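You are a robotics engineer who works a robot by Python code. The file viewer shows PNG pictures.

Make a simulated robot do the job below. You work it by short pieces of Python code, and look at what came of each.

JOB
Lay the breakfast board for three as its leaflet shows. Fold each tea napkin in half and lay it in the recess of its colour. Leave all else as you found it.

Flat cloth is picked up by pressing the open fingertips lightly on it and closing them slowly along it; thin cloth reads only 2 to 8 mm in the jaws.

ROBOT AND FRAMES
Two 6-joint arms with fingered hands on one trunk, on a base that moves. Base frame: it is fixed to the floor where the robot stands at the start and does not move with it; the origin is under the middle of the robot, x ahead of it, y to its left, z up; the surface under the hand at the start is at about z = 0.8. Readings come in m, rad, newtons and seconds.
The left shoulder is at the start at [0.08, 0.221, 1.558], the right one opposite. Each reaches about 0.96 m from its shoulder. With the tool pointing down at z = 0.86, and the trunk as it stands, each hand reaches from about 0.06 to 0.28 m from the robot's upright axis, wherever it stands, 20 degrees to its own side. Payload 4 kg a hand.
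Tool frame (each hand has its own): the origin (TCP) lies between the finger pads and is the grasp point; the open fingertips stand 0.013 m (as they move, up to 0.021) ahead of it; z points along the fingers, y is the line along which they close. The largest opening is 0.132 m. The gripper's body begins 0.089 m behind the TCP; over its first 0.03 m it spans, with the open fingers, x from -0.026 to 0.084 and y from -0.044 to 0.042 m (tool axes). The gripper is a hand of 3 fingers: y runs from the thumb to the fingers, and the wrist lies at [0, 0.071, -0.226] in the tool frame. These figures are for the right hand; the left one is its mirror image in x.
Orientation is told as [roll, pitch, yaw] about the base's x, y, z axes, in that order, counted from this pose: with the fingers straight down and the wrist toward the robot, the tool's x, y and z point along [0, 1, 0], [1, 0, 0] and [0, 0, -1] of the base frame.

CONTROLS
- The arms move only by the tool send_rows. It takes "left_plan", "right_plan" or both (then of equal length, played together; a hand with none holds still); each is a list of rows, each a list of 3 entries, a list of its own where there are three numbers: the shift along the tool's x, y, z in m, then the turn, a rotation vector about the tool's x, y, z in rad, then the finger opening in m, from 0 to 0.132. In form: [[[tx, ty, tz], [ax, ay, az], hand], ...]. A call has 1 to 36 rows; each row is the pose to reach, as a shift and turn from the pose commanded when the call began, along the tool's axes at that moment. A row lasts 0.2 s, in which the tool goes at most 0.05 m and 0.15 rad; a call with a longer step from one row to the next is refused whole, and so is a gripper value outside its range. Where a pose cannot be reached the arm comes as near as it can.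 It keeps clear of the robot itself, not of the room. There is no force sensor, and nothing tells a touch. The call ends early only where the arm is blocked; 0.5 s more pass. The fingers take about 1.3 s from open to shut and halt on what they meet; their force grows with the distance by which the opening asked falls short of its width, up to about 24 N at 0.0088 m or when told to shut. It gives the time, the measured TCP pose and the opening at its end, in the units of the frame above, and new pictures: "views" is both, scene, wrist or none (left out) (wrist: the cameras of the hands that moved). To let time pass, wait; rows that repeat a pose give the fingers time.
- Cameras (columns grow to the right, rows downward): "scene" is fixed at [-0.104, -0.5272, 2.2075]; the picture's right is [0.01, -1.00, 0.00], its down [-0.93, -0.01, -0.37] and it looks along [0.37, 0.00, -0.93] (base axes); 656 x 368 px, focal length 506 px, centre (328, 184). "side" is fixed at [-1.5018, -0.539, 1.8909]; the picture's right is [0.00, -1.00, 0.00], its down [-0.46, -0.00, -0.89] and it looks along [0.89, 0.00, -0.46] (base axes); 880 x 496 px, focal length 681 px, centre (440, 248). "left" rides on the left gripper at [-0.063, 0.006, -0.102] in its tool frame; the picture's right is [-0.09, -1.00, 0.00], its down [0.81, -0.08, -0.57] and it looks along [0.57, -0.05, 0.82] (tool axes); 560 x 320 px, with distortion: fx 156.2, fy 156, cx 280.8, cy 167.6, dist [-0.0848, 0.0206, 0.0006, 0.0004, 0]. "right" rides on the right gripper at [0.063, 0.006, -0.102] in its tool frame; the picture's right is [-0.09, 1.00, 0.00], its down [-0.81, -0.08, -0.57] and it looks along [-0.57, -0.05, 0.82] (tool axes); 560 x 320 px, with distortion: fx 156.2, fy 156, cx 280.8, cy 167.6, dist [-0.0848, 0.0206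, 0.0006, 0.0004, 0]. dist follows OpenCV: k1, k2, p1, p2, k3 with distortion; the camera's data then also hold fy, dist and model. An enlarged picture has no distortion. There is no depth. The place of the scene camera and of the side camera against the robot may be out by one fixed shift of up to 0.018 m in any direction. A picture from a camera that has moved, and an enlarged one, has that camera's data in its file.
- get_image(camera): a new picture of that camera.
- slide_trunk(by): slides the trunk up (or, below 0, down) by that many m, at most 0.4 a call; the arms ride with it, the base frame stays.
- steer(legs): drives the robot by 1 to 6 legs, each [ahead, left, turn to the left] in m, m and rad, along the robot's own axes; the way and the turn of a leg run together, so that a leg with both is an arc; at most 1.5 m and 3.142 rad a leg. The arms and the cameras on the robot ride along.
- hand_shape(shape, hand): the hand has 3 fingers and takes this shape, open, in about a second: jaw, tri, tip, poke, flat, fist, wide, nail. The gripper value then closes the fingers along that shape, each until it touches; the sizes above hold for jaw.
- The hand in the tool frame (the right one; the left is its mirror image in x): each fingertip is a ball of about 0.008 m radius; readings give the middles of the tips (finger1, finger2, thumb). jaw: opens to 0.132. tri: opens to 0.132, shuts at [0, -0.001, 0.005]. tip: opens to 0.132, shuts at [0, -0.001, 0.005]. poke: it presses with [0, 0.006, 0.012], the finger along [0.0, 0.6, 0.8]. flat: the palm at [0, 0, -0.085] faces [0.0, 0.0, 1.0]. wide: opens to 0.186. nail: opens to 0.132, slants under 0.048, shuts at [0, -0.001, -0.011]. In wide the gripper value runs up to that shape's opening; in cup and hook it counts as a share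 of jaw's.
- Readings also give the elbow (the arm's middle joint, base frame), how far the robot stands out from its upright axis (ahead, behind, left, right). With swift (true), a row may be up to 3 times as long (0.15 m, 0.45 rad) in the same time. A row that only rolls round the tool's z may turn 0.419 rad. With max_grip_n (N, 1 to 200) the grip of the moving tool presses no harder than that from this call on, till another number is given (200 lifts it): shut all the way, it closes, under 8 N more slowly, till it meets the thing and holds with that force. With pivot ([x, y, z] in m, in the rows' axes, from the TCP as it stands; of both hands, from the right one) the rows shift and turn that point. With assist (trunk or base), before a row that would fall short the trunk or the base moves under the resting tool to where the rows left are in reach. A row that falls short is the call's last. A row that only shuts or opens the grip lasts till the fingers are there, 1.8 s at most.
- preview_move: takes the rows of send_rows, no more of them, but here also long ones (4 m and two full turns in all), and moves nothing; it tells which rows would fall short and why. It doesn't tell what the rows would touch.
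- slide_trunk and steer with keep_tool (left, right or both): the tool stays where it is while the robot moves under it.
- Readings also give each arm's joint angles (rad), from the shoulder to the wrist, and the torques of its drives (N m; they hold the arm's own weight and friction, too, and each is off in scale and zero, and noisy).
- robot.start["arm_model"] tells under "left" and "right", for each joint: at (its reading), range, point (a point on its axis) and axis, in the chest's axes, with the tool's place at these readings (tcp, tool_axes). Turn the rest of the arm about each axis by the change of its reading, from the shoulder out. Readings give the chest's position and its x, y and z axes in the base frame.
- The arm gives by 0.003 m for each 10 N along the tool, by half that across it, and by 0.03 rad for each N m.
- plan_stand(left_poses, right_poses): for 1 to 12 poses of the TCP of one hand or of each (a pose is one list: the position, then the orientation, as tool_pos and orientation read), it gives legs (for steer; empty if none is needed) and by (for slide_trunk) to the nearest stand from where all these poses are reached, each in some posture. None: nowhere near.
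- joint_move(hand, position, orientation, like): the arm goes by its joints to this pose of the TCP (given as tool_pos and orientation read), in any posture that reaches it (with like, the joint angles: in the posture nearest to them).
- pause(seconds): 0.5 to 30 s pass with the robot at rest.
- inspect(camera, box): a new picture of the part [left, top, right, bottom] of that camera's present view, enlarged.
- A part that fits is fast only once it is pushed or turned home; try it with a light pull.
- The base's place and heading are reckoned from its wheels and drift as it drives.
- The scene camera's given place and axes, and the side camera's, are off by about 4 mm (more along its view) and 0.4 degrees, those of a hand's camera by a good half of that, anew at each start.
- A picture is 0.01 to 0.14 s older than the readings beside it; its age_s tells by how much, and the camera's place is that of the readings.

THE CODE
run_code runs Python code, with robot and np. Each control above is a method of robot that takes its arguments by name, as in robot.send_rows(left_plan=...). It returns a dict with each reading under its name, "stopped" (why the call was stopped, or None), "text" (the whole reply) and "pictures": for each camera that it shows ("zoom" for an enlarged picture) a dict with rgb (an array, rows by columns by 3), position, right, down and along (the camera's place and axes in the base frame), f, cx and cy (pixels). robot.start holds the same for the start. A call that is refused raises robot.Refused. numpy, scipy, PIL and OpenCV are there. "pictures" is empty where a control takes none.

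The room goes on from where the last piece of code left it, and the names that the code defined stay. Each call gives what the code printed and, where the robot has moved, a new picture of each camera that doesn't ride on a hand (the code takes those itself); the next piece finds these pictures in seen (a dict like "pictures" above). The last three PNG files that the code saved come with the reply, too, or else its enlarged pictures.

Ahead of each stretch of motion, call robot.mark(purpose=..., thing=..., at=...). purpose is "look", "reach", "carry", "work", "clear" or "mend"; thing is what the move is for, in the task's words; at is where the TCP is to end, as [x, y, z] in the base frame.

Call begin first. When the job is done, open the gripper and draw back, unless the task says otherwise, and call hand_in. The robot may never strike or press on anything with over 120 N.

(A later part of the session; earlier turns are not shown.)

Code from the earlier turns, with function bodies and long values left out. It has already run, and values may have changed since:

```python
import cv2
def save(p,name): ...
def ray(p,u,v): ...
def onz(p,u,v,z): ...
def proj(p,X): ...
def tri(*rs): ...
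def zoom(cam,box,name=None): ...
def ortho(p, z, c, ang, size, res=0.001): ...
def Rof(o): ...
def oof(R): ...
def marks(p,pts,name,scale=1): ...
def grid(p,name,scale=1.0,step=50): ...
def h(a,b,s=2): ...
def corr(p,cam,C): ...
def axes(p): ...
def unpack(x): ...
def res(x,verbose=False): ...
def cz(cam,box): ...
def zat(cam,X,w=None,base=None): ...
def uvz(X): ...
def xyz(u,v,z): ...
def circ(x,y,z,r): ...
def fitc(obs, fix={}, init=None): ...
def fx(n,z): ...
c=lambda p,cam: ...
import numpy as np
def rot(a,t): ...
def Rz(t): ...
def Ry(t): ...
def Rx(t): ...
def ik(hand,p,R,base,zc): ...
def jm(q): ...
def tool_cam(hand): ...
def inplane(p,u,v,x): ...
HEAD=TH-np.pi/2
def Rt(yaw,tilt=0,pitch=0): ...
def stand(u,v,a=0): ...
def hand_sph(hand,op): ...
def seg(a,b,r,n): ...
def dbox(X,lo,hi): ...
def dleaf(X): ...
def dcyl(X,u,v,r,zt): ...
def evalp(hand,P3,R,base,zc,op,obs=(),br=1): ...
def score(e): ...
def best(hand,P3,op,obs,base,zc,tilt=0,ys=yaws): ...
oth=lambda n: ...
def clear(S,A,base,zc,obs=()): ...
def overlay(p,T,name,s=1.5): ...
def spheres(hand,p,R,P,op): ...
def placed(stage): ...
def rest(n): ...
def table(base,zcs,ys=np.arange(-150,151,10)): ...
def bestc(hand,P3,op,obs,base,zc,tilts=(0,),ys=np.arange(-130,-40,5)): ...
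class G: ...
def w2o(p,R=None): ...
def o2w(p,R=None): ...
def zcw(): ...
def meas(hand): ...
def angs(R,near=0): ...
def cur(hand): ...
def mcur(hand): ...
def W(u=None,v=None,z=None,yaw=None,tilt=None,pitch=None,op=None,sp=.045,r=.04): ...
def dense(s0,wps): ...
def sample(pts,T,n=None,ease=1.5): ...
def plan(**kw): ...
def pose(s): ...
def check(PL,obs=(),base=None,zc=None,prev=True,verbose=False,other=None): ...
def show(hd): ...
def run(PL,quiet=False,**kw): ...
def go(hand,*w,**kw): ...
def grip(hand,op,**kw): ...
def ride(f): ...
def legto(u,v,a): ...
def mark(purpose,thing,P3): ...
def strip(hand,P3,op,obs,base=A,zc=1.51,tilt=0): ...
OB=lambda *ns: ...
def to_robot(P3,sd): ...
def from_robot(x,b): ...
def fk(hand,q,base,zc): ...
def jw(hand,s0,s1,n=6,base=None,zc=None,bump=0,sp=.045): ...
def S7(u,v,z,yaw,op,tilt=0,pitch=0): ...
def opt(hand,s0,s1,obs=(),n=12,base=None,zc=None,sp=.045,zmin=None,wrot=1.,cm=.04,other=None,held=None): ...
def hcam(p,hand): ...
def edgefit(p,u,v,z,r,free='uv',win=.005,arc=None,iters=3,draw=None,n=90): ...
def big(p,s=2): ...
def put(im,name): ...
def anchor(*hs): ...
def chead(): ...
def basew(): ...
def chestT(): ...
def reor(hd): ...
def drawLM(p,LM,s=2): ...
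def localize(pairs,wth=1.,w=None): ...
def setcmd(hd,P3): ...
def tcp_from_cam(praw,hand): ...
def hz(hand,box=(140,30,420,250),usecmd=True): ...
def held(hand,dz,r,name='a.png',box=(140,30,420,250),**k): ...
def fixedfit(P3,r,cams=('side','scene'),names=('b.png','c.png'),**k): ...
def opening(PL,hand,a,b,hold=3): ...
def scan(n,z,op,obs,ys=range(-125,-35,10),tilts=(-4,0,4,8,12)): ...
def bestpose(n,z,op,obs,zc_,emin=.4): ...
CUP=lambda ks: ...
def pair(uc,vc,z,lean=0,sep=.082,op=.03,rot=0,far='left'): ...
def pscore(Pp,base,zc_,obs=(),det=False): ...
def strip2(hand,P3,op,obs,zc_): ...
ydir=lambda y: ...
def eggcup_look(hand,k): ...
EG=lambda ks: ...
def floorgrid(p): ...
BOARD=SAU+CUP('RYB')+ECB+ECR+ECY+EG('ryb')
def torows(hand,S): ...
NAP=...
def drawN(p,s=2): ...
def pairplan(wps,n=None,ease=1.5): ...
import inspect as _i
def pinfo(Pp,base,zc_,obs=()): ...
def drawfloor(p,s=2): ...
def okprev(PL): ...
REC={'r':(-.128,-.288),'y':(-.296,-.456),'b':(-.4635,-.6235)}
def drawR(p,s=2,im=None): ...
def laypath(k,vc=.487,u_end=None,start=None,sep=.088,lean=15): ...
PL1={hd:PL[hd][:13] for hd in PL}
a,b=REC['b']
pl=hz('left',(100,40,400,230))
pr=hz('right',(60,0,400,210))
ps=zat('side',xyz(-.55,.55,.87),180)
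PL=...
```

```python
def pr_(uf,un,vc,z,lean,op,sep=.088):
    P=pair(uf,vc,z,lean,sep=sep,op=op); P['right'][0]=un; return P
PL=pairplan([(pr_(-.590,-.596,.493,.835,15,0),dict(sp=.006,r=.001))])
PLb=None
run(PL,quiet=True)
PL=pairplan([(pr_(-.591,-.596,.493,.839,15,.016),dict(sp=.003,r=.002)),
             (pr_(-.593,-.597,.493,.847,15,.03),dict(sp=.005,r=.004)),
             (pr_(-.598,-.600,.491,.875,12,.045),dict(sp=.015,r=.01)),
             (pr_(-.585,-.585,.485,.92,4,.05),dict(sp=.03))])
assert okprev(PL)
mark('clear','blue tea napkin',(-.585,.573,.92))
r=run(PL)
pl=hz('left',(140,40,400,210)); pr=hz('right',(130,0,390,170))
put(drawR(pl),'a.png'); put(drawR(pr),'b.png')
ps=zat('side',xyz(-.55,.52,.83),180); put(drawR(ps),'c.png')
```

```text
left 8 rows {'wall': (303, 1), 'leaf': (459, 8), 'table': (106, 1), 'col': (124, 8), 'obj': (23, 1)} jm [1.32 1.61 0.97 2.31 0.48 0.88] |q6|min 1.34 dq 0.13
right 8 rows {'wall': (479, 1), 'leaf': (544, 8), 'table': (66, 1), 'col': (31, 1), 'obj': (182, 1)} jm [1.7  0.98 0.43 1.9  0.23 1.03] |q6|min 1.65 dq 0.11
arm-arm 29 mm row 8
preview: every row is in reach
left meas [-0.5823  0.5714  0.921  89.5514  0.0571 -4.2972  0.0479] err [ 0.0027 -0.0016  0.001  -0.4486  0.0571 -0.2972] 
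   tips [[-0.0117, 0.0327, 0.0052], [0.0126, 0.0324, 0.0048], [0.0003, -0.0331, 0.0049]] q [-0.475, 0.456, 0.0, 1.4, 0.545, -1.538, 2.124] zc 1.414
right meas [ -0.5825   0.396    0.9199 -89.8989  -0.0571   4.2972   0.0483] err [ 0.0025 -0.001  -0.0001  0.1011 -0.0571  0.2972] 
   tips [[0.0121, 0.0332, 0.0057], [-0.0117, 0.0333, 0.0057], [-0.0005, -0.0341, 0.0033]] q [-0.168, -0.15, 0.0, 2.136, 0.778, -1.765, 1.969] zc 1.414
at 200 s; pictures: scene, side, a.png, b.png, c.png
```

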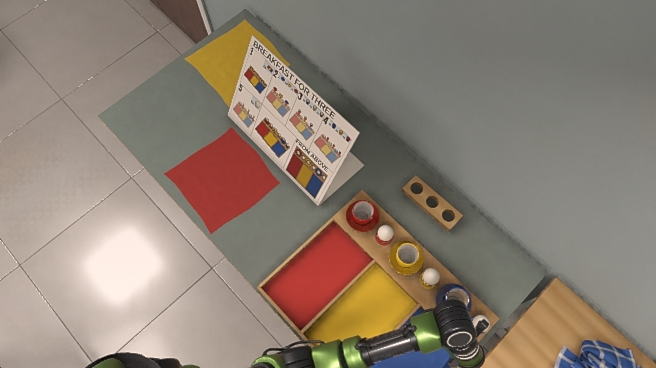

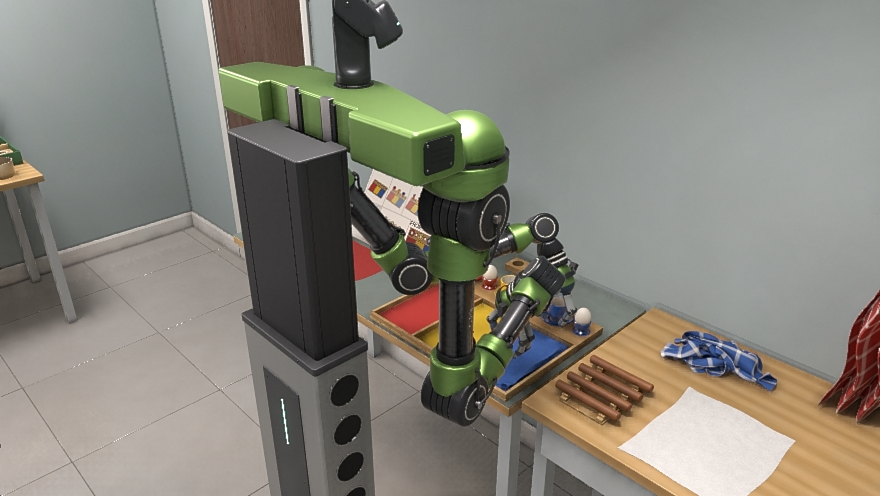

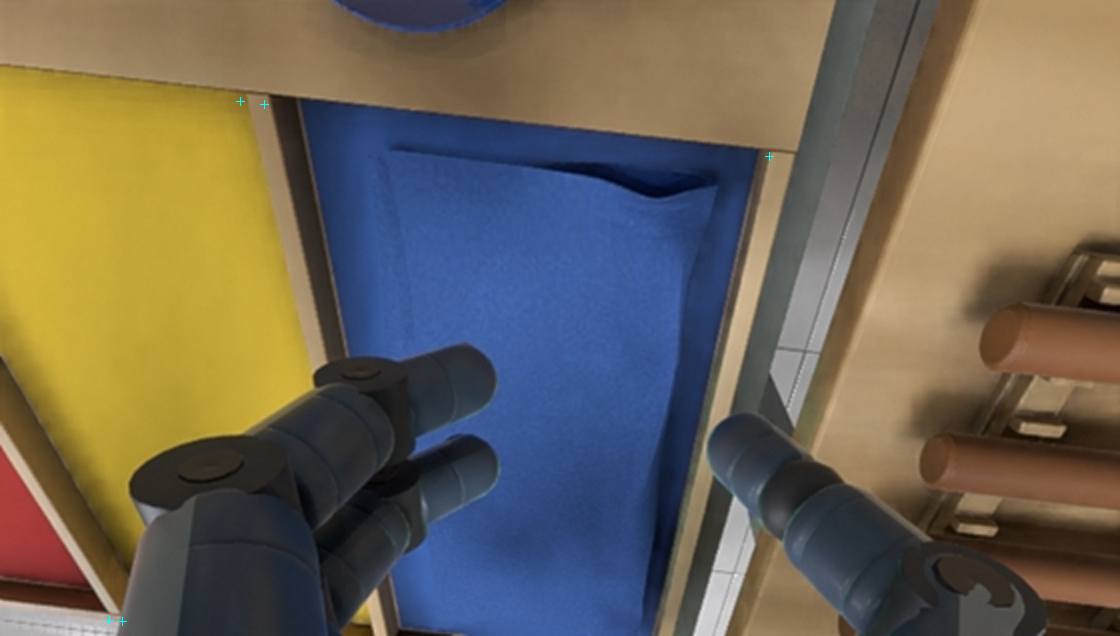

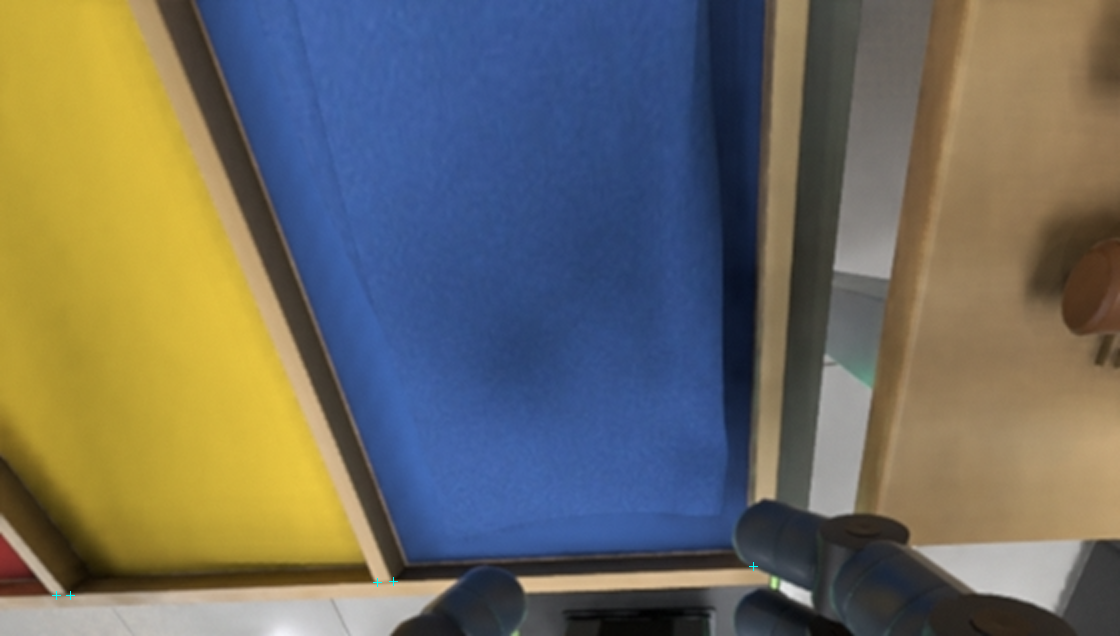

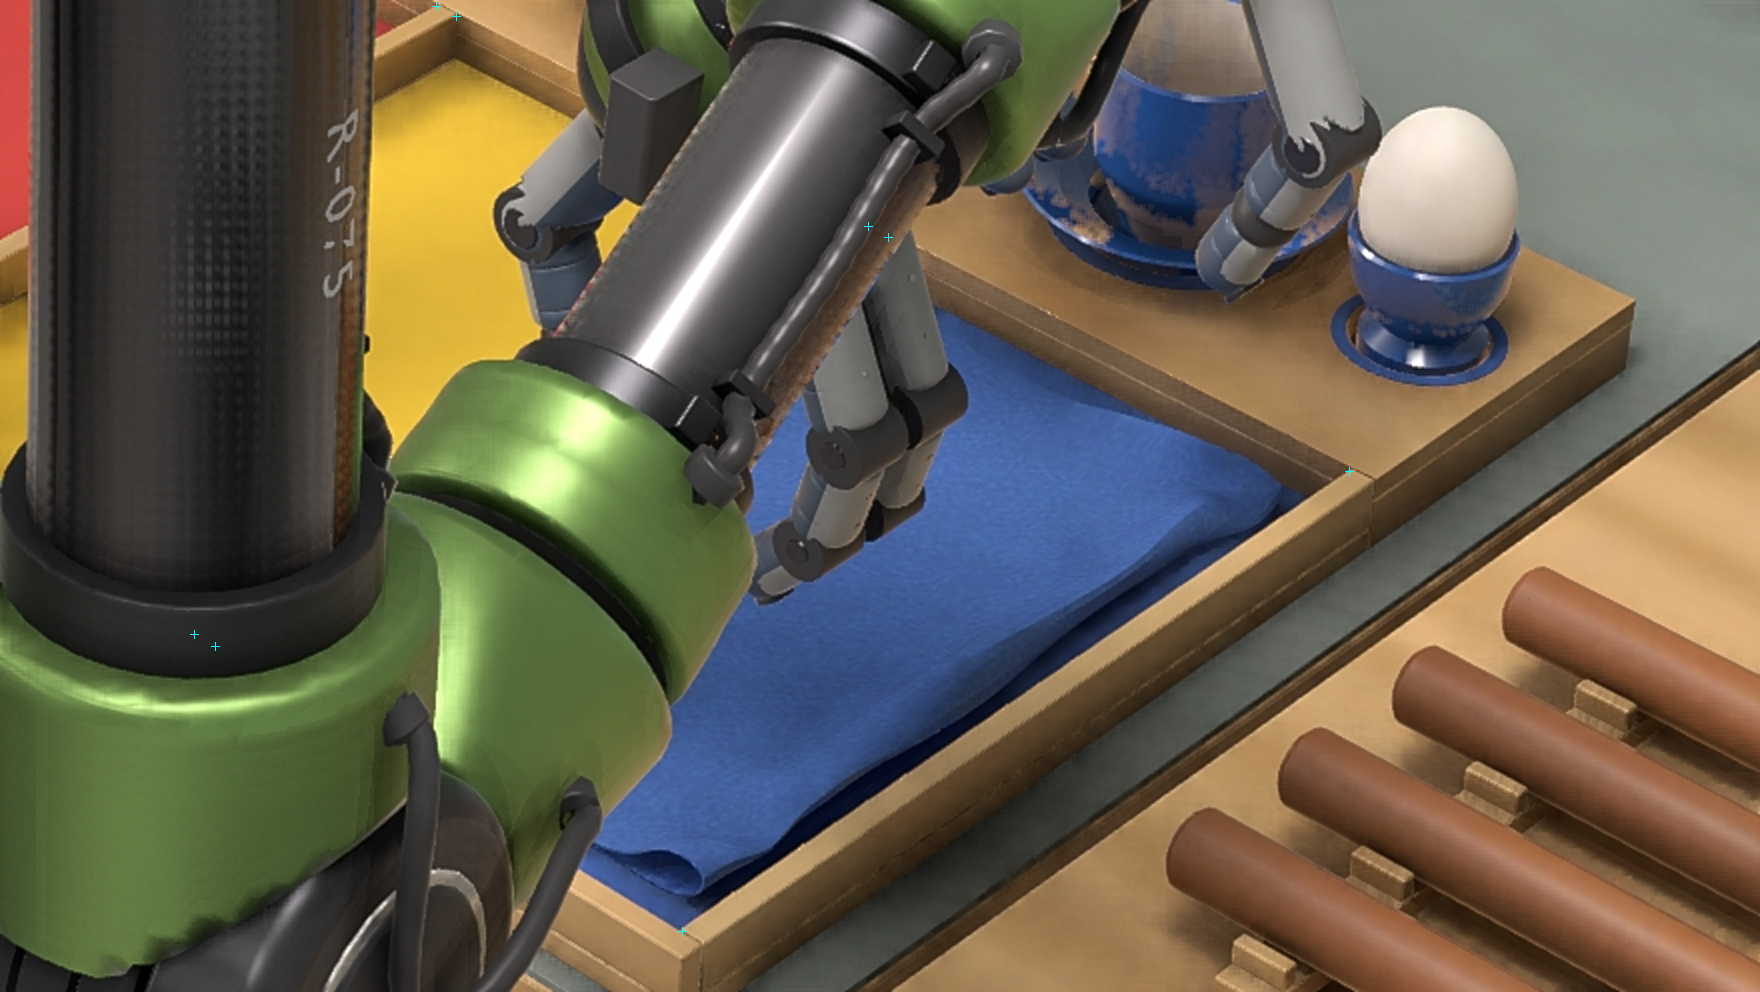

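```python
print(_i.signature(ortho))
def napview(ps_,uc,vc=.489,z=.814,size=(.22,.32),res=.0004):
    ims=[]
    for p in ps_:
        o=ortho(p,z,xyz(uc,vc,0)[:2],HEAD,size,res)
        o=o[0] if isinstance(o,tuple) else o
        o=o['rgb'] if isinstance(o,dict) else o
        gq=cv2.cvtColor(np.asarray(o),cv2.COLOR_RGB2GRAY).astype(np.float32)
        e=cv2.GaussianBlur(gq,(0,0),1.5)-cv2.GaussianBlur(gq,(0,0),8)
        ims.append(np.clip(np.asarray(o).astype(np.float32)+4*e[...,None],0,255).astype(np.uint8))
    return np.hstack(ims)
im=napview([pl,pr],-.5435); print(im.shape); put(im,'a.png')
```

```text
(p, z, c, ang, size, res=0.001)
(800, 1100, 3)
at 200 s; pictures: a.png
```

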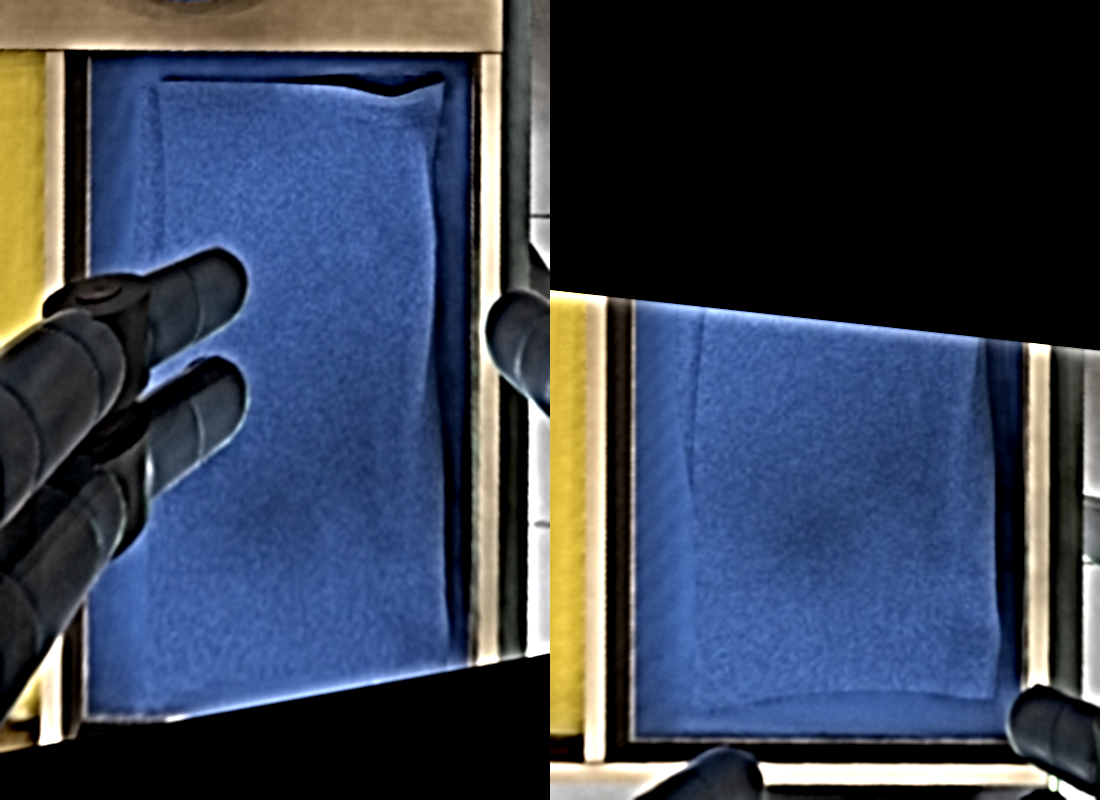

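```python
def legclear(u0,v0,a):
    a=np.radians(a); m=9
    for q in [(.588,.355),(.588,.39),(.62,.355)]:
        du,dv=q[0]-u0,q[1]-v0
        x=dv*np.cos(a)+du*np.sin(a); y=-dv*np.sin(a)+du*np.cos(a)
        m=min(m,np.hypot(max(x-.24,0,-.29-x),max(abs(y)-.25,0)))
    return m
res=[]
for u0 in (.27,.30):
  for v0 in (.14,.18,.22,.26):
    for a in (-8,0,8,16):
      lc=legclear(u0,v0,a)
      if lc<.025: continue
      for zc_ in (1.41,1.45,1.49):
        b=stand(u0,v0,a)
        o1=pinfo(pair(.494,.786,.8125,0,sep=.082,op=.056,rot=-4),b,zc_)
        if o1 is None: continue
        o2=pinfo(pair(.49,.77,.96,0,sep=.082,op=.008,rot=-4),b,zc_)
        o3=pinfo(pair(.494,.775,.89,0,sep=.082,op=.056,rot=-4),b,zc_)
        f=lambda o:(-1,-1) if o is None else (int(1000*min(min(e[1][k] for k in ('leaf','col','table')) for e in o[2].values())),int(o[1]*1000))
        res.append((u0,v0,a,zc_,int(lc*1000),int(o1[0]*1000),f(o1),f(o3),f(o2)))
res.sort(key=lambda r:-min(r[6][0],r[8][0],r[7][0],r[6][1]+25,r[8][1]+25))
for r_ in res[:25]: print(r_)
```

```text
(0.3, 0.26, 0, 1.49, 37, 16, (32, 17), (67, 12), (73, -5))
(0.3, 0.22, -8, 1.49, 53, 16, (33, 17), (68, 12), (88, -8))
(0.3, 0.22, 0, 1.45, 37, 16, (32, 17), (67, 8), (90, -8))
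(0.3, 0.18, 0, 1.41, 37, 16, (32, 17), (67, 6), (99, -9))
(0.3, 0.26, -8, 1.49, 48, 16, (32, 17), (67, 2), (72, -12))
(0.27, 0.26, 8, 1.45, 46, 16, (32, 17), (66, 0), (79, -15))
(0.27, 0.22, 0, 1.45, 67, 16, (32, 17), (67, 0), (93, -16))
(0.27, 0.26, 0, 1.49, 67, 16, (32, 17), (67, 5), (76, -16))
(0.3, 0.26, 0, 1.45, 37, 16, (32, 17), (66, 0), (75, -16))
(0.27, 0.22, 8, 1.41, 41, 16, (32, 17), (66, -1), (97, -17))
(0.3, 0.22, -8, 1.45, 53, 16, (32, 17), (67, -2), (89, -18))
(0.3, 0.22, 0, 1.41, 37, 16, (32, 17), (66, -2), (93, -19))
(0.3, 0.18, -8, 1.41, 59, 16, (32, 17), (67, -4), (99, -20))
(0.27, 0.26, -8, 1.49, 78, 16, (32, 13), (67, -5), (75, -24))
(0.3, 0.26, 0, 1.41, 37, 16, (32, 14), (66, -8), (79, -24))
(0.27, 0.26, 0, 1.45, 67, 16, (32, 13), (66, -9), (78, -25))
(0.3, 0.26, -8, 1.45, 48, 16, (32, 15), (67, -9), (73, -25))
(0.27, 0.22, -8, 1.45, 83, 16, (32, 10), (67, -10), (92, -26))
(0.27, 0.22, 0, 1.41, 67, 16, (32, 13), (66, -11), (97, -27))
(0.27, 0.26, 8, 1.41, 46, 16, (32, 15), (66, -11), (83, -27))
(0.3, 0.22, -8, 1.41, 53, 16, (32, 14), (67, -11), (92, -27))
(0.27, 0.18, -8, 1.41, 89, 16, (32, 10), (67, -12), (99, -28))
(0.27, 0.26, -8, 1.45, 78, 16, (32, 3), (66, -19), (76, -34))
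(0.27, 0.26, 0, 1.41, 67, 16, (32, 7), (66, -18), (81, -34))
(0.3, 0.26, -8, 1.41, 48, 16, (32, 3), (66, -16), (77, -34))
at 200 s; pictures: none, as the robot has not moved
```

```python
for (u0,v0,a,zc_) in [(.30,.18,0,1.414),(.30,.16,0,1.414),(.30,.2,0,1.414),(.29,.17,0,1.414)]:
    b=stand(u0,v0,a); print((u0,v0,a,zc_))
    pscore(pair(.494,.786,.8125,0,sep=.082,op=.056,rot=-4),b,zc_,(),True)
    for uc,vc in ((.48,.77),(.46,.76),(.46,.73)):
        s=''
        for lean in (0,8,15,20):
          for rot in (-4,0):
            o=pinfo(pair(uc,vc,.972,lean,sep=.082,op=.008,rot=rot),b,zc_)
            s+='  --' if o is None else '  l%d r%d: %d/%d/%d'%(lean,rot,o[0]*1000,1000*min(e[1]['leaf'] for e in o[2].values()),o[1]*1000)
        print('  ',uc,vc,s)
```

```text
(0.3, 0.18, 0, 1.414)
   0.48 0.77   l0 r-4: 32/91/-9  l0 r0: 32/92/0  l8 r-4: 33/77/-9  l8 r0: 32/80/0  l15 r-4: 34/66/-8  l15 r0: 32/67/0  l20 r-4: 35/57/-7  l20 r0: 32/58/0
   0.46 0.76   l0 r-4: 42/69/-6  l0 r0: 42/74/2  l8 r-4: 43/56/-6  l8 r0: 42/61/2  l15 r-4: 44/44/-6  l15 r0: 42/50/2  l20 r-4: 36/36/-5  l20 r0: 42/42/2
   0.46 0.73   l0 r-4: 34/58/-11  l0 r0: 44/64/-2  l8 r-4: 31/43/-11  l8 r0: 39/49/-4  l15 r-4: 30/30/-12  l15 r0: 36/36/-5  l20 r-4: 20/20/-13  l20 r0: 26/26/-6
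(0.3, 0.16, 0, 1.414)
   0.48 0.77   l0 r-4: 32/91/-3  l0 r0: 32/92/4  l8 r-4: 33/77/-2  l8 r0: 32/80/5  l15 r-4: 34/66/-1  l15 r0: 32/67/6  l20 r-4: 35/57/0  l20 r0: 32/58/7
   0.46 0.76   l0 r-4: 42/69/-1  l0 r0: 42/74/7  l8 r-4: 43/56/-1  l8 r0: 42/61/7  l15 r-4: 44/44/0  l15 r0: 42/50/7  l20 r-4: 36/36/0  l20 r0: 42/42/8
   0.46 0.73   l0 r-4: 43/58/-8  l0 r0: 50/64/1  l8 r-4: 41/43/-8  l8 r0: 49/49/0  l15 r-4: 30/30/-8  l15 r0: 36/36/0  l20 r-4: 20/20/-8  l20 r0: 26/26/0
(0.3, 0.2, 0, 1.414)
{'left': (array([ 0.06,  0.71,  0.63,  0.69, -1.48,  1.32]), {'wall': 16, 'leaf': 146, 'table': 67, 'col': 208, 'obj': 1000}), 'right': (array([-0.69,  0.48,  1.01,  0.57, -1.05,  2.16]), {'wall': 181, 'leaf': 32, 'table': 72, 'col': 106, 'obj': 1000})} aa 17
   0.48 0.77   l0 r-4: 32/91/-14  l0 r0: 32/92/-4  l8 r-4: 33/77/-14  l8 r0: 32/80/-5  l15 r-4: 34/66/-14  l15 r0: 32/67/-5  l20 r-4: 35/57/-13  l20 r0: 32/58/-5
   0.46 0.76   l0 r-4: 39/69/-10  l0 r0: 42/74/0  l8 r-4: 36/56/-10  l8 r0: 42/61/-1  l15 r-4: 35/44/-10  l15 r0: 41/50/-3  l20 r-4: 34/36/-10  l20 r0: 40/42/-3
   0.46 0.73   l0 r-4: 27/58/-14  l0 r0: 36/64/-6  l8 r-4: 23/43/-16  l8 r0: 31/49/-8  l15 r-4: 21/30/-18  l15 r0: 28/36/-10  l20 r-4: 20/20/-18  l20 r0: 26/26/-11
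(0.29, 0.17, 0, 1.414)
   0.48 0.77   l0 r-4: 32/91/-9  l0 r0: 32/92/0  l8 r-4: 33/77/-8  l8 r0: 32/80/0  l15 r-4: 34/66/-7  l15 r0: 32/67/0  l20 r-4: 35/57/-6  l20 r0: 32/58/1
   0.46 0.76   l0 r-4: 42/69/-6  l0 r0: 42/74/2  l8 r-4: 43/56/-6  l8 r0: 42/61/2  l15 r-4: 44/44/-6  l15 r0: 42/50/2  l20 r-4: 36/36/-5  l20 r0: 42/42/2
   0.46 0.73   l0 r-4: 35/58/-13  l0 r0: 45/64/-3  l8 r-4: 33/43/-13  l8 r0: 41/49/-4  l15 r-4: 30/30/-13  l15 r0: 36/36/-5  l20 r-4: 20/20/-13  l20 r0: 26/26/-5
at 200 s; pictures: none, as the robot has not moved
```

```python
def brief(Pp,b,zc_,obs=()):
    o=pinfo(Pp,b,zc_,obs)
    if o is None: return '--'
    return 's%d aa%d el%.2f/%.2f'%(o[0]*1000,o[1]*1000,o[2]['left'][0][2],o[2]['right'][0][2])
for (u0,v0,zc_) in [(.30,.235,1.45),(.30,.245,1.465),(.30,.255,1.465),(.30,.26,1.48),(.29,.26,1.48)]:
    b=stand(u0,v0,0); print((u0,v0,zc_),'pinch',brief(pair(.494,.786,.8125,0,sep=.082,op=.056,rot=-4),b,zc_),'hover',brief(pair(.494,.775,.87,0,sep=.082,op=.056,rot=-4),b,zc_))
    for uc,vc in ((.49,.78),(.47,.78)):
        print('    lift',uc,vc,[brief(pair(uc,vc,.965,0,sep=.082,op=.008,rot=rot),b,zc_) for rot in (0,4,8)])
    for vb in (.02,.05):
        print('    lay v0',vb,[brief(pair(-.418,.491,.834,15,sep=.082,op=.008),stand(-.418-y,vb,0),zc_,BOARD) for y in (0,-.05,-.1)])
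```

```text
(0.3, 0.235, 1.45) pinch s16 aa17 el0.73/1.01 hover s27 aa11 el1.07/1.26
    lift 0.49 0.78 ['s22 aa-2 el1.34/1.50', 's23 aa6 el1.36/1.50', 's25 aa16 el1.38/1.50']
    lift 0.47 0.78 ['s22 aa3 el1.34/1.56', 's23 aa12 el1.37/1.55', 's25 aa17 el1.39/1.55']
    lay v0 0.02 ['s38 aa17 el1.14/1.71', 's34 aa17 el1.03/1.73', 's30 aa17 el0.86/1.74']
    lay v0 0.05 ['s41 aa17 el1.27/1.78', 's34 aa17 el1.16/1.80', 's24 aa17 el1.02/1.81']
(0.3, 0.245, 1.465) pinch s16 aa17 el0.72/0.98 hover s27 aa14 el1.07/1.25
    lift 0.49 0.78 ['s22 aa0 el1.35/1.50', 's23 aa8 el1.37/1.50', 's25 aa17 el1.39/1.50']
    lift 0.47 0.78 ['s22 aa5 el1.36/1.55', 's23 aa14 el1.38/1.55', 's25 aa17 el1.40/1.55']
    lay v0 0.02 ['s38 aa17 el1.09/1.66', 's34 aa17 el0.96/1.69', 's30 aa17 el0.78/1.69']
    lay v0 0.05 ['s40 aa17 el1.22/1.73', 's33 aa17 el1.11/1.75', 's24 aa17 el0.96/1.76']
(0.3, 0.255, 1.465) pinch s16 aa17 el0.80/1.02 hover s27 aa11 el1.13/1.28
    lift 0.49 0.78 ['s22 aa-2 el1.40/1.53', 's23 aa6 el1.42/1.53', 's25 aa16 el1.44/1.53']
    lift 0.47 0.78 ['s22 aa3 el1.40/1.58', 's23 aa12 el1.42/1.58', 's25 aa17 el1.44/1.58']
    lay v0 0.02 ['s38 aa17 el1.09/1.66', 's34 aa17 el0.96/1.69', 's30 aa17 el0.78/1.69']
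    lay v0 0.05 ['s40 aa17 el1.22/1.73', 's33 aa17 el1.11/1.75', 's24 aa17 el0.96/1.76']
(0.3, 0.26, 1.48) pinch s16 aa17 el0.75/0.97 hover s27 aa16 el1.10/1.25
    lift 0.49 0.78 ['s22 aa1 el1.38/1.51', 's23 aa9 el1.40/1.51', 's25 aa17 el1.42/1.51']
    lift 0.47 0.78 ['s22 aa7 el1.39/1.57', 's23 aa16 el1.41/1.56', 's25 aa17 el1.43/1.56']
    lay v0 0.02 ['s38 aa17 el1.02/1.61', 's35 aa17 el0.89/1.63', 's32 aa17 el0.69/1.64']
    lay v0 0.05 ['s40 aa17 el1.16/1.68', 's33 aa17 el1.05/1.70', 's24 aa17 el0.89/1.71']
(0.29, 0.26, 1.48) pinch s16 aa17 el0.74/0.93 hover s27 aa14 el1.09/1.21
    lift 0.49 0.78 ['s22 aa-1 el1.38/1.49', 's23 aa7 el1.40/1.49', 's25 aa15 el1.42/1.48']
    lift 0.47 0.78 ['s22 aa4 el1.39/1.54', 's23 aa12 el1.41/1.54', 's25 aa17 el1.43/1.54']
    lay v0 0.02 ['s38 aa17 el1.02/1.61', 's35 aa17 el0.89/1.63', 's32 aa17 el0.69/1.64']
    lay v0 0.05 ['s40 aa17 el1.16/1.68', 's33 aa17 el1.05/1.70', 's24 aa17 el0.89/1.71']
at 200 s; pictures: none, as the robot has not moved
```

```python
b=basew(); bu,bv=uvz([b[0],b[1],0])[:2]; ba=np.degrees(b[2]-HEAD); print(bu,bv,ba)
ZC=1.465
def relpair(u0,v0,a,x,y,z,rot=0,**k):
    c,s=np.cos(np.radians(a)),np.sin(np.radians(a))
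    return pair(u0+x*s+y*c,v0+x*c-y*s,z,0,rot=rot+a,**k)
for (x,y,z,rot) in [(.48,.18,.885,0),(.485,.185,.88,0),(.485,.17,.885,0)]:
    print(x,y,z,rot)
    for (u0,v0,a) in [(bu,bv,ba),(-.3,.014,0),(-.1,.014,0),(.1,.014,0),(.24,.014,0),(.27,.045,0),(.3,.075,0),(.3,.16,0),(.3,.245,0)]:
        o=pinfo(relpair(u0,v0,a,x,y,z,rot,sep=.082,op=.056),stand(u0,v0,a),ZC,BOARD)
        print('   %.2f %.2f'%(u0,v0),'aa',int(o[1]*1000),{k:int(1000*min(e[1][k] for e in o[2].values())) for k in ('leaf','obj','col','table','wall')})
```

```text
-0.4953580159422275 0.01387623738669351 -0.881045386709808
0.48 0.18 0.885 0
   -0.50 0.01 aa 14 {'leaf': 218, 'obj': 70, 'col': 62, 'table': 139, 'wall': 306}
   -0.30 0.01 aa 14 {'leaf': 68, 'obj': 73, 'col': 62, 'table': 139, 'wall': 308}
   -0.10 0.01 aa 14 {'leaf': 32, 'obj': 200, 'col': 62, 'table': 139, 'wall': 308}
   0.10 0.01 aa 14 {'leaf': 32, 'obj': 385, 'col': 62, 'table': 139, 'wall': 308}
   0.24 0.01 aa 14 {'leaf': 79, 'obj': 519, 'col': 62, 'table': 139, 'wall': 308}
   0.27 0.04 aa 14 {'leaf': 71, 'obj': 513, 'col': 62, 'table': 139, 'wall': 277}
   0.30 0.07 aa 14 {'leaf': 82, 'obj': 505, 'col': 62, 'table': 139, 'wall': 248}
   0.30 0.16 aa 14 {'leaf': 69, 'obj': 445, 'col': 62, 'table': 139, 'wall': 162}
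   0.30 0.24 aa 14 {'leaf': 78, 'obj': 393, 'col': 62, 'table': 139, 'wall': 77}
0.485 0.185 0.88 0
   -0.50 0.01 aa 14 {'leaf': 210, 'obj': 63, 'col': 65, 'table': 134, 'wall': 301}
   -0.30 0.01 aa 14 {'leaf': 60, 'obj': 68, 'col': 65, 'table': 134, 'wall': 303}
   -0.10 0.01 aa 14 {'leaf': 27, 'obj': 201, 'col': 65, 'table': 134, 'wall': 303}
   0.10 0.01 aa 14 {'leaf': 28, 'obj': 388, 'col': 65, 'table': 134, 'wall': 303}
   0.24 0.01 aa 14 {'leaf': 75, 'obj': 522, 'col': 65, 'table': 134, 'wall': 303}
   0.27 0.04 aa 14 {'leaf': 70, 'obj': 512, 'col': 65, 'table': 134, 'wall': 272}
   0.30 0.07 aa 14 {'leaf': 85, 'obj': 505, 'col': 65, 'table': 134, 'wall': 243}
   0.30 0.16 aa 14 {'leaf': 75, 'obj': 446, 'col': 65, 'table': 134, 'wall': 157}
   0.30 0.24 aa 14 {'leaf': 80, 'obj': 395, 'col': 65, 'table': 134, 'wall': 72}
0.485 0.17 0.885 0
   -0.50 0.01 aa 17 {'leaf': 222, 'obj': 64, 'col': 63, 'table': 139, 'wall': 301}
   -0.30 0.01 aa 17 {'leaf': 68, 'obj': 68, 'col': 63, 'table': 139, 'wall': 303}
   -0.10 0.01 aa 17 {'leaf': 27, 'obj': 189, 'col': 63, 'table': 139, 'wall': 303}
   0.10 0.01 aa 17 {'leaf': 27, 'obj': 374, 'col': 63, 'table': 139, 'wall': 303}
   0.24 0.01 aa 17 {'leaf': 73, 'obj': 509, 'col': 63, 'table': 139, 'wall': 303}
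   0.27 0.04 aa 17 {'leaf': 61, 'obj': 511, 'col': 63, 'table': 139, 'wall': 272}
   0.30 0.07 aa 17 {'leaf': 71, 'obj': 503, 'col': 63, 'table': 139, 'wall': 243}
   0.30 0.16 aa 17 {'leaf': 60, 'obj': 443, 'col': 63, 'table': 139, 'wall': 157}
   0.30 0.24 aa 17 {'leaf': 67, 'obj': 390, 'col': 63, 'table': 139, 'wall': 72}
at 200 s; pictures: none, as the robot has not moved
```

```python
mark('reach','yellow tea napkin',(.48,.79,.895))
ride(lambda: robot.slide_trunk(by=float(ZC-zcw())))
b=basew(); bu,bv=uvz([b[0],b[1],0])[:2]; ba=np.degrees(b[2]-HEAD)
PL=pairplan([(relpair(bu,bv,ba,.467,.18,.895,0,sep=.084,op=.056),dict(sp=.045))])
assert okprev(PL)
r=run(PL)
def legs_via(pts):
    b=basew(); x,y,th=b; out=[]
    for (u,v,a) in pts:
        X=xyz(u,v,0); t1=HEAD+np.radians(a); d=t1-th
        dx,dy=Rz(-th)[:2,:2]@(X[:2]-[x,y])
        if abs(d)>1e-6:
            A=np.array([[np.sin(d),-(1-np.cos(d))],[1-np.cos(d),np.sin(d)]])/d
            dx,dy=np.linalg.solve(A,[dx,dy])
        out.append([float(dx),float(dy),float(d)]); x,y,th=X[0],X[1],t1
    return out
lg=legs_via([(.29,.022,0),(.298,.24,0)]); print(lg, legto(.29,.022,0))
```

```text
stopped None base uv [-0.4957  0.0141] a -0.87 zc 1.4676
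left 8 rows {'wall': (312, 1), 'leaf': (228, 8), 'table': (149, 8), 'col': (117, 4), 'obj': (75, 6)} jm [1.42 1.4  1.06 2.16 0.29 0.9 ] |q6|min 1.54 dq 0.09
right 8 rows {'wall': (485, 8), 'leaf': (323, 8), 'table': (158, 8), 'col': (37, 1), 'obj': (207, 8)} jm [1.05 1.01 0.45 2.1  0.27 0.66] |q6|min 1.23 dq 0.12
arm-arm 8 mm row 8
preview: every row is in reach
left meas [-0.3186  0.5673  0.8996 88.7455  0.1719 -0.1719  0.0549] err [ 0.0055 -0.0005  0.0046 -0.3815  0.1719 -0.1719] 
   tips [[-0.0118, 0.0346, 0.0051], [0.0122, 0.035, 0.006], [-0.0008, -0.0375, 0.0052]] q [0.068, 0.251, 0.0, 1.466, 0.703, -1.731, 1.607] zc 1.4678
right meas [ -0.3181   0.3981   0.8949 -90.8199  -0.1146   0.0573   0.0545] err [ 0.0035 -0.0017 -0.0001  0.0531 -0.1146  0.0573] 
   tips [[0.0121, 0.035, 0.0054], [-0.0121, 0.036, 0.0043], [0.0005, -0.0367, 0.004]] q [-0.829, 0.183, 0.0, 1.543, 0.483, -1.213, 2.346] zc 1.4678
[[0.00181386709815577, 0.7832085360267547, 0.01523574559071561], [0.218, 0.007999999999999983, 0.0]] [0.0018138670981553877, 0.7832085360267547, 0.01523574559071561]
at 204 s; pictures: scene, side
```

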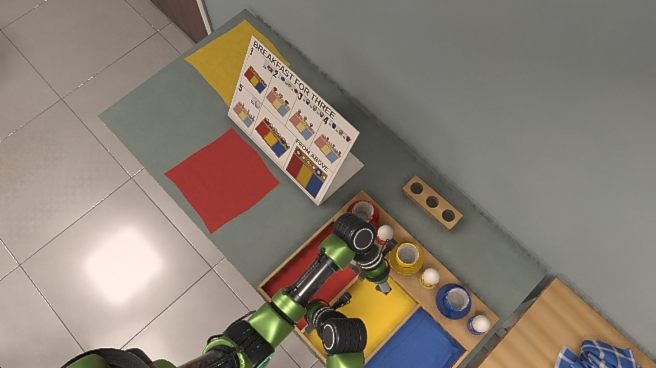

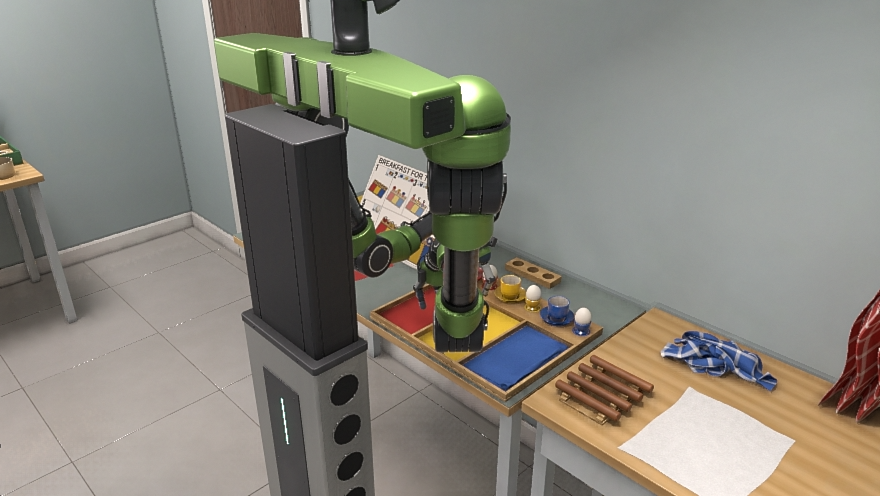

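```python
lg=legs_via([(.285,.02,0),(.295,.24,0)])
ride(lambda: robot.steer(legs=lg))
print(mcur('left'),mcur('right'))
pl=hz('left',(60,0,500,250)); pr=hz('right',(100,0,540,250))
put(drawN(pl),'a.png'); put(drawN(pr),'b.png')
ps=zat('scene',xyz(.45,.75,.85),260); put(drawN(ps),'c.png')
```

```text
stopped None base uv [0.3152 0.2475] a -0.15 zc 1.4666
[ 0.4957  0.7989  0.8985 89.3182  0.0573 -0.2292  0.055 ] [  0.4942   0.6295   0.8947 -90.0175  -0.1719   0.1146   0.0545]
at 210 s; pictures: scene, side, a.png, b.png, c.png
```

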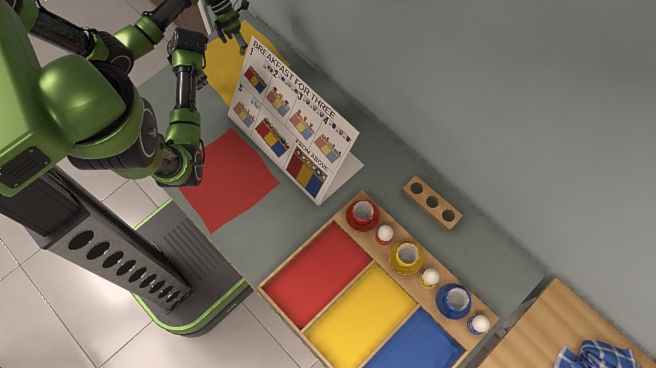

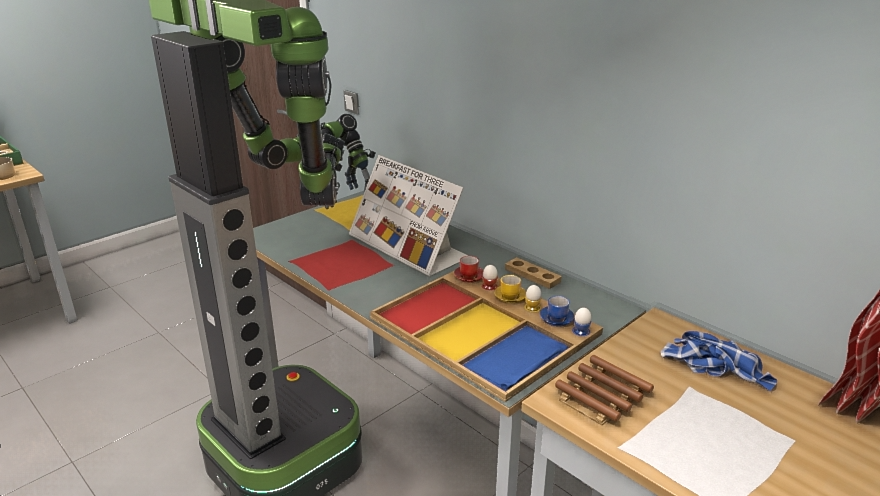

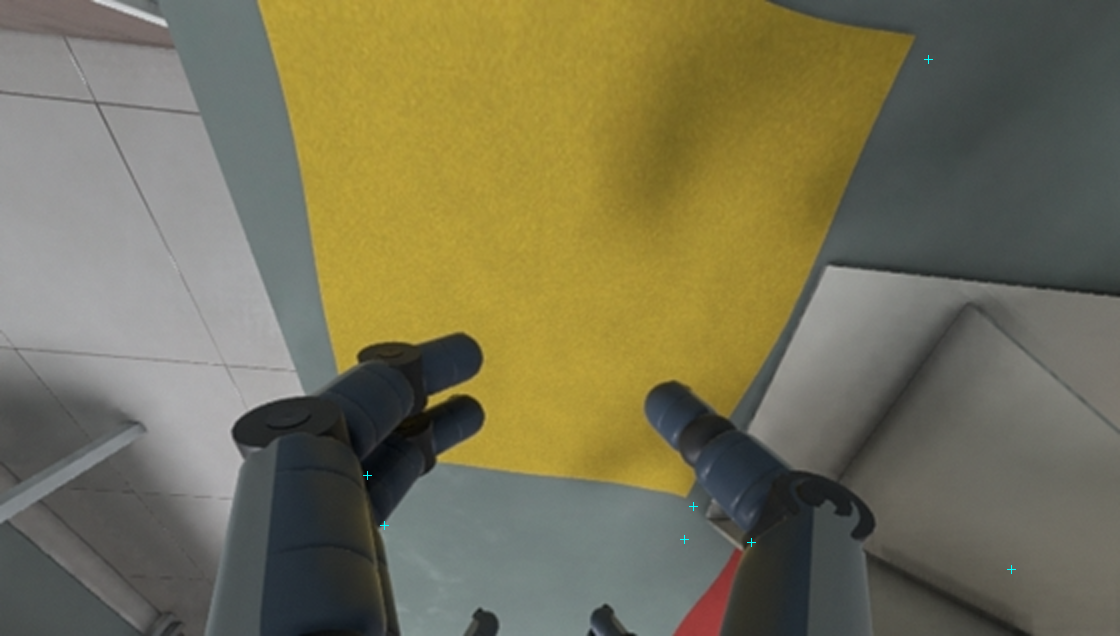

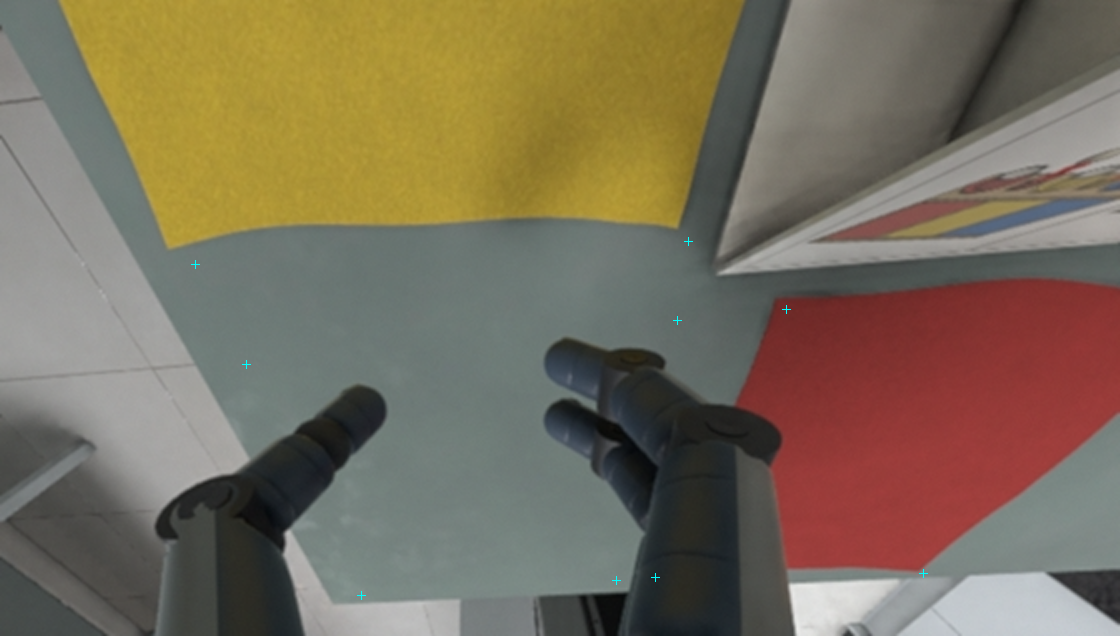

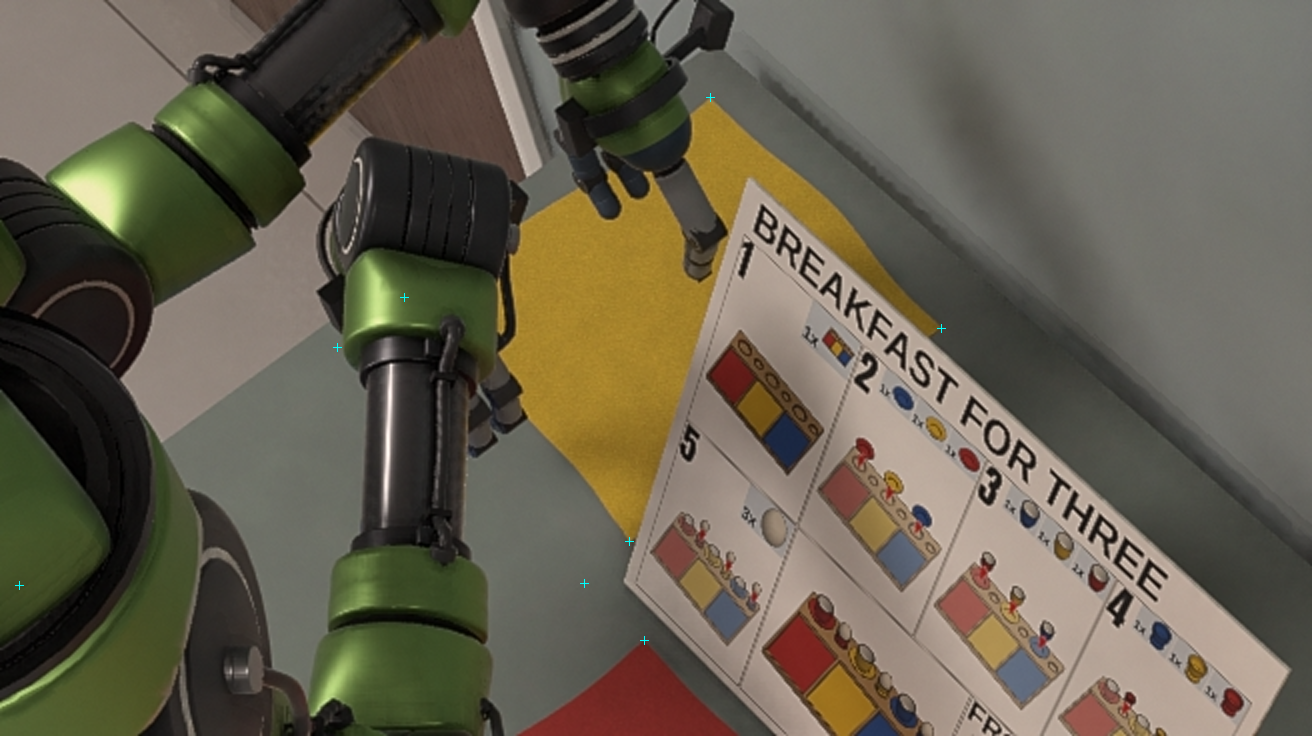

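```python
prs=[]
for p,lst in [(pl,[((913,37),NAP['y'][2]),((686,496),NAP['y'][1])]),(pr,[((169,248),NAP['y'][0]),((679,227),NAP['y'][1]),((776,298),NAP['r'][3]),((921,571),NAP['r'][1])])]:
    for px,tr in lst:
        m=uvz(onz(p,*h(*px),.801)); prs.append((tuple(tr),m[:2])); print(tr,m)
localize(prs[:5])
print(mcur('left'),mcur('right'))
pl=hz('left',(0,0,560,320)); pr=hz('right',(0,0,560,320))
def orth(p,uc,vc,z,size,res=.0005):
    o=ortho(p,z,xyz(uc,vc,0)[:2],HEAD,size,res)
    o=o[0] if isinstance(o,tuple) else o
    return np.asarray(o['rgb'] if isinstance(o,dict) else o).copy()
def orthN(ps_,uc,vc,z=.801,size=(.32,.40),res=.0005,marks=()):
    ims=[]
    for p in ps_:
        o=orth(p,uc,vc,z,size,res); H,Wd=o.shape[:2]
        for (u,v) in marks: cv2.drawMarker(o,(int(round(Wd/2-(u-uc)/res)),int(round(H/2-(v-vc)/res))),(0,255,255),cv2.MARKER_CROSS,11,1)
        ims.append(o)
    return np.hstack(ims)
pl=hz('left',(110,0,450,200)); pr=hz('right',(130,0,430,170))
psc=zat('scene',xyz(.49,.83,.8),200)
mk=list(map(tuple,NAP['y']))+[(.494,.788),(.494,.975)]
put(orthN([pl,pr,psc],.494,.81,marks=mk),'a.png')
```

```text
(0.3614, 0.9073) [0.3712 0.9126 0.801 ]
(0.3801, 0.6566) [0.389  0.6676 0.801 ]
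(0.6258, 0.6689) [0.6349 0.6773 0.801 ]
(0.3801, 0.6566) [0.3862 0.6635 0.801 ]
(0.3187, 0.6178) [0.3269 0.6245 0.801 ]
(0.0913, 0.3493) [0.0962 0.3542 0.801 ]
shift [0.0084 0.0077] deg 0.04 res mm [ 0.8 -2.6 -2.7  2.  -1.1  0.1  2.1  1.   0.8 -0.6] base [0.3071 0.2398] -0.19
[ 0.4872  0.7913  0.8985 89.2769  0.0573 -0.2292  0.055 ] [  0.4858   0.6219   0.8947 -90.0588  -0.1719   0.1146   0.0545]
at 210 s; pictures: a.png
```

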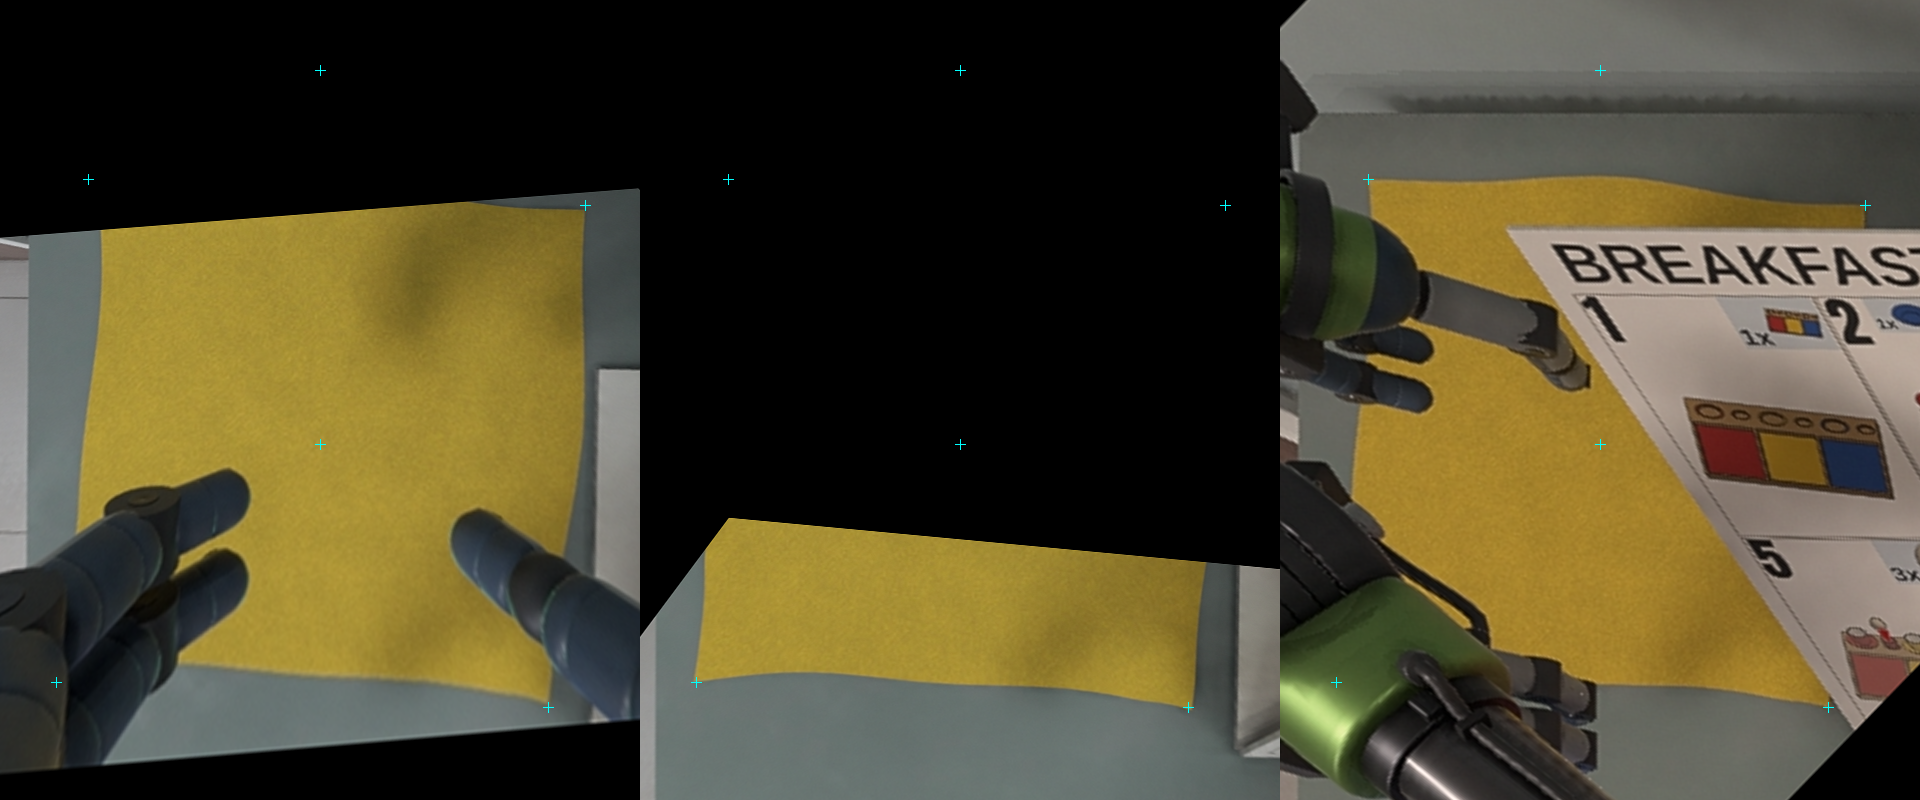

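```python
Xc=xyz(.487+.006,.791+.063,.8985+.102)
p1=zat('scene',Xc,110); p2=zat('side',Xc,147)
def dm(p,pts,s=2):
    im=big(p,s)
    for q in pts:
        w=proj(p,xyz(*q))*s; cv2.drawMarker(im,(int(w[0]),int(w[1])),(0,255,255),cv2.MARKER_CROSS,11,1)
    return im
pts=[(.493,.854,1.0005),(.493,.884,1.0105)]
put(dm(p1,pts),'a.png'); put(dm(p2,pts),'b.png')
p3=zat('side',xyz(-.66,.96,.81),147); put(dm(p3,[(-.651,.953,.8),(-.651,.975,.8),(-.671,.975,.82)]),'c.png')
```

```text
at 210 s; pictures: a.png, b.png, c.png
```

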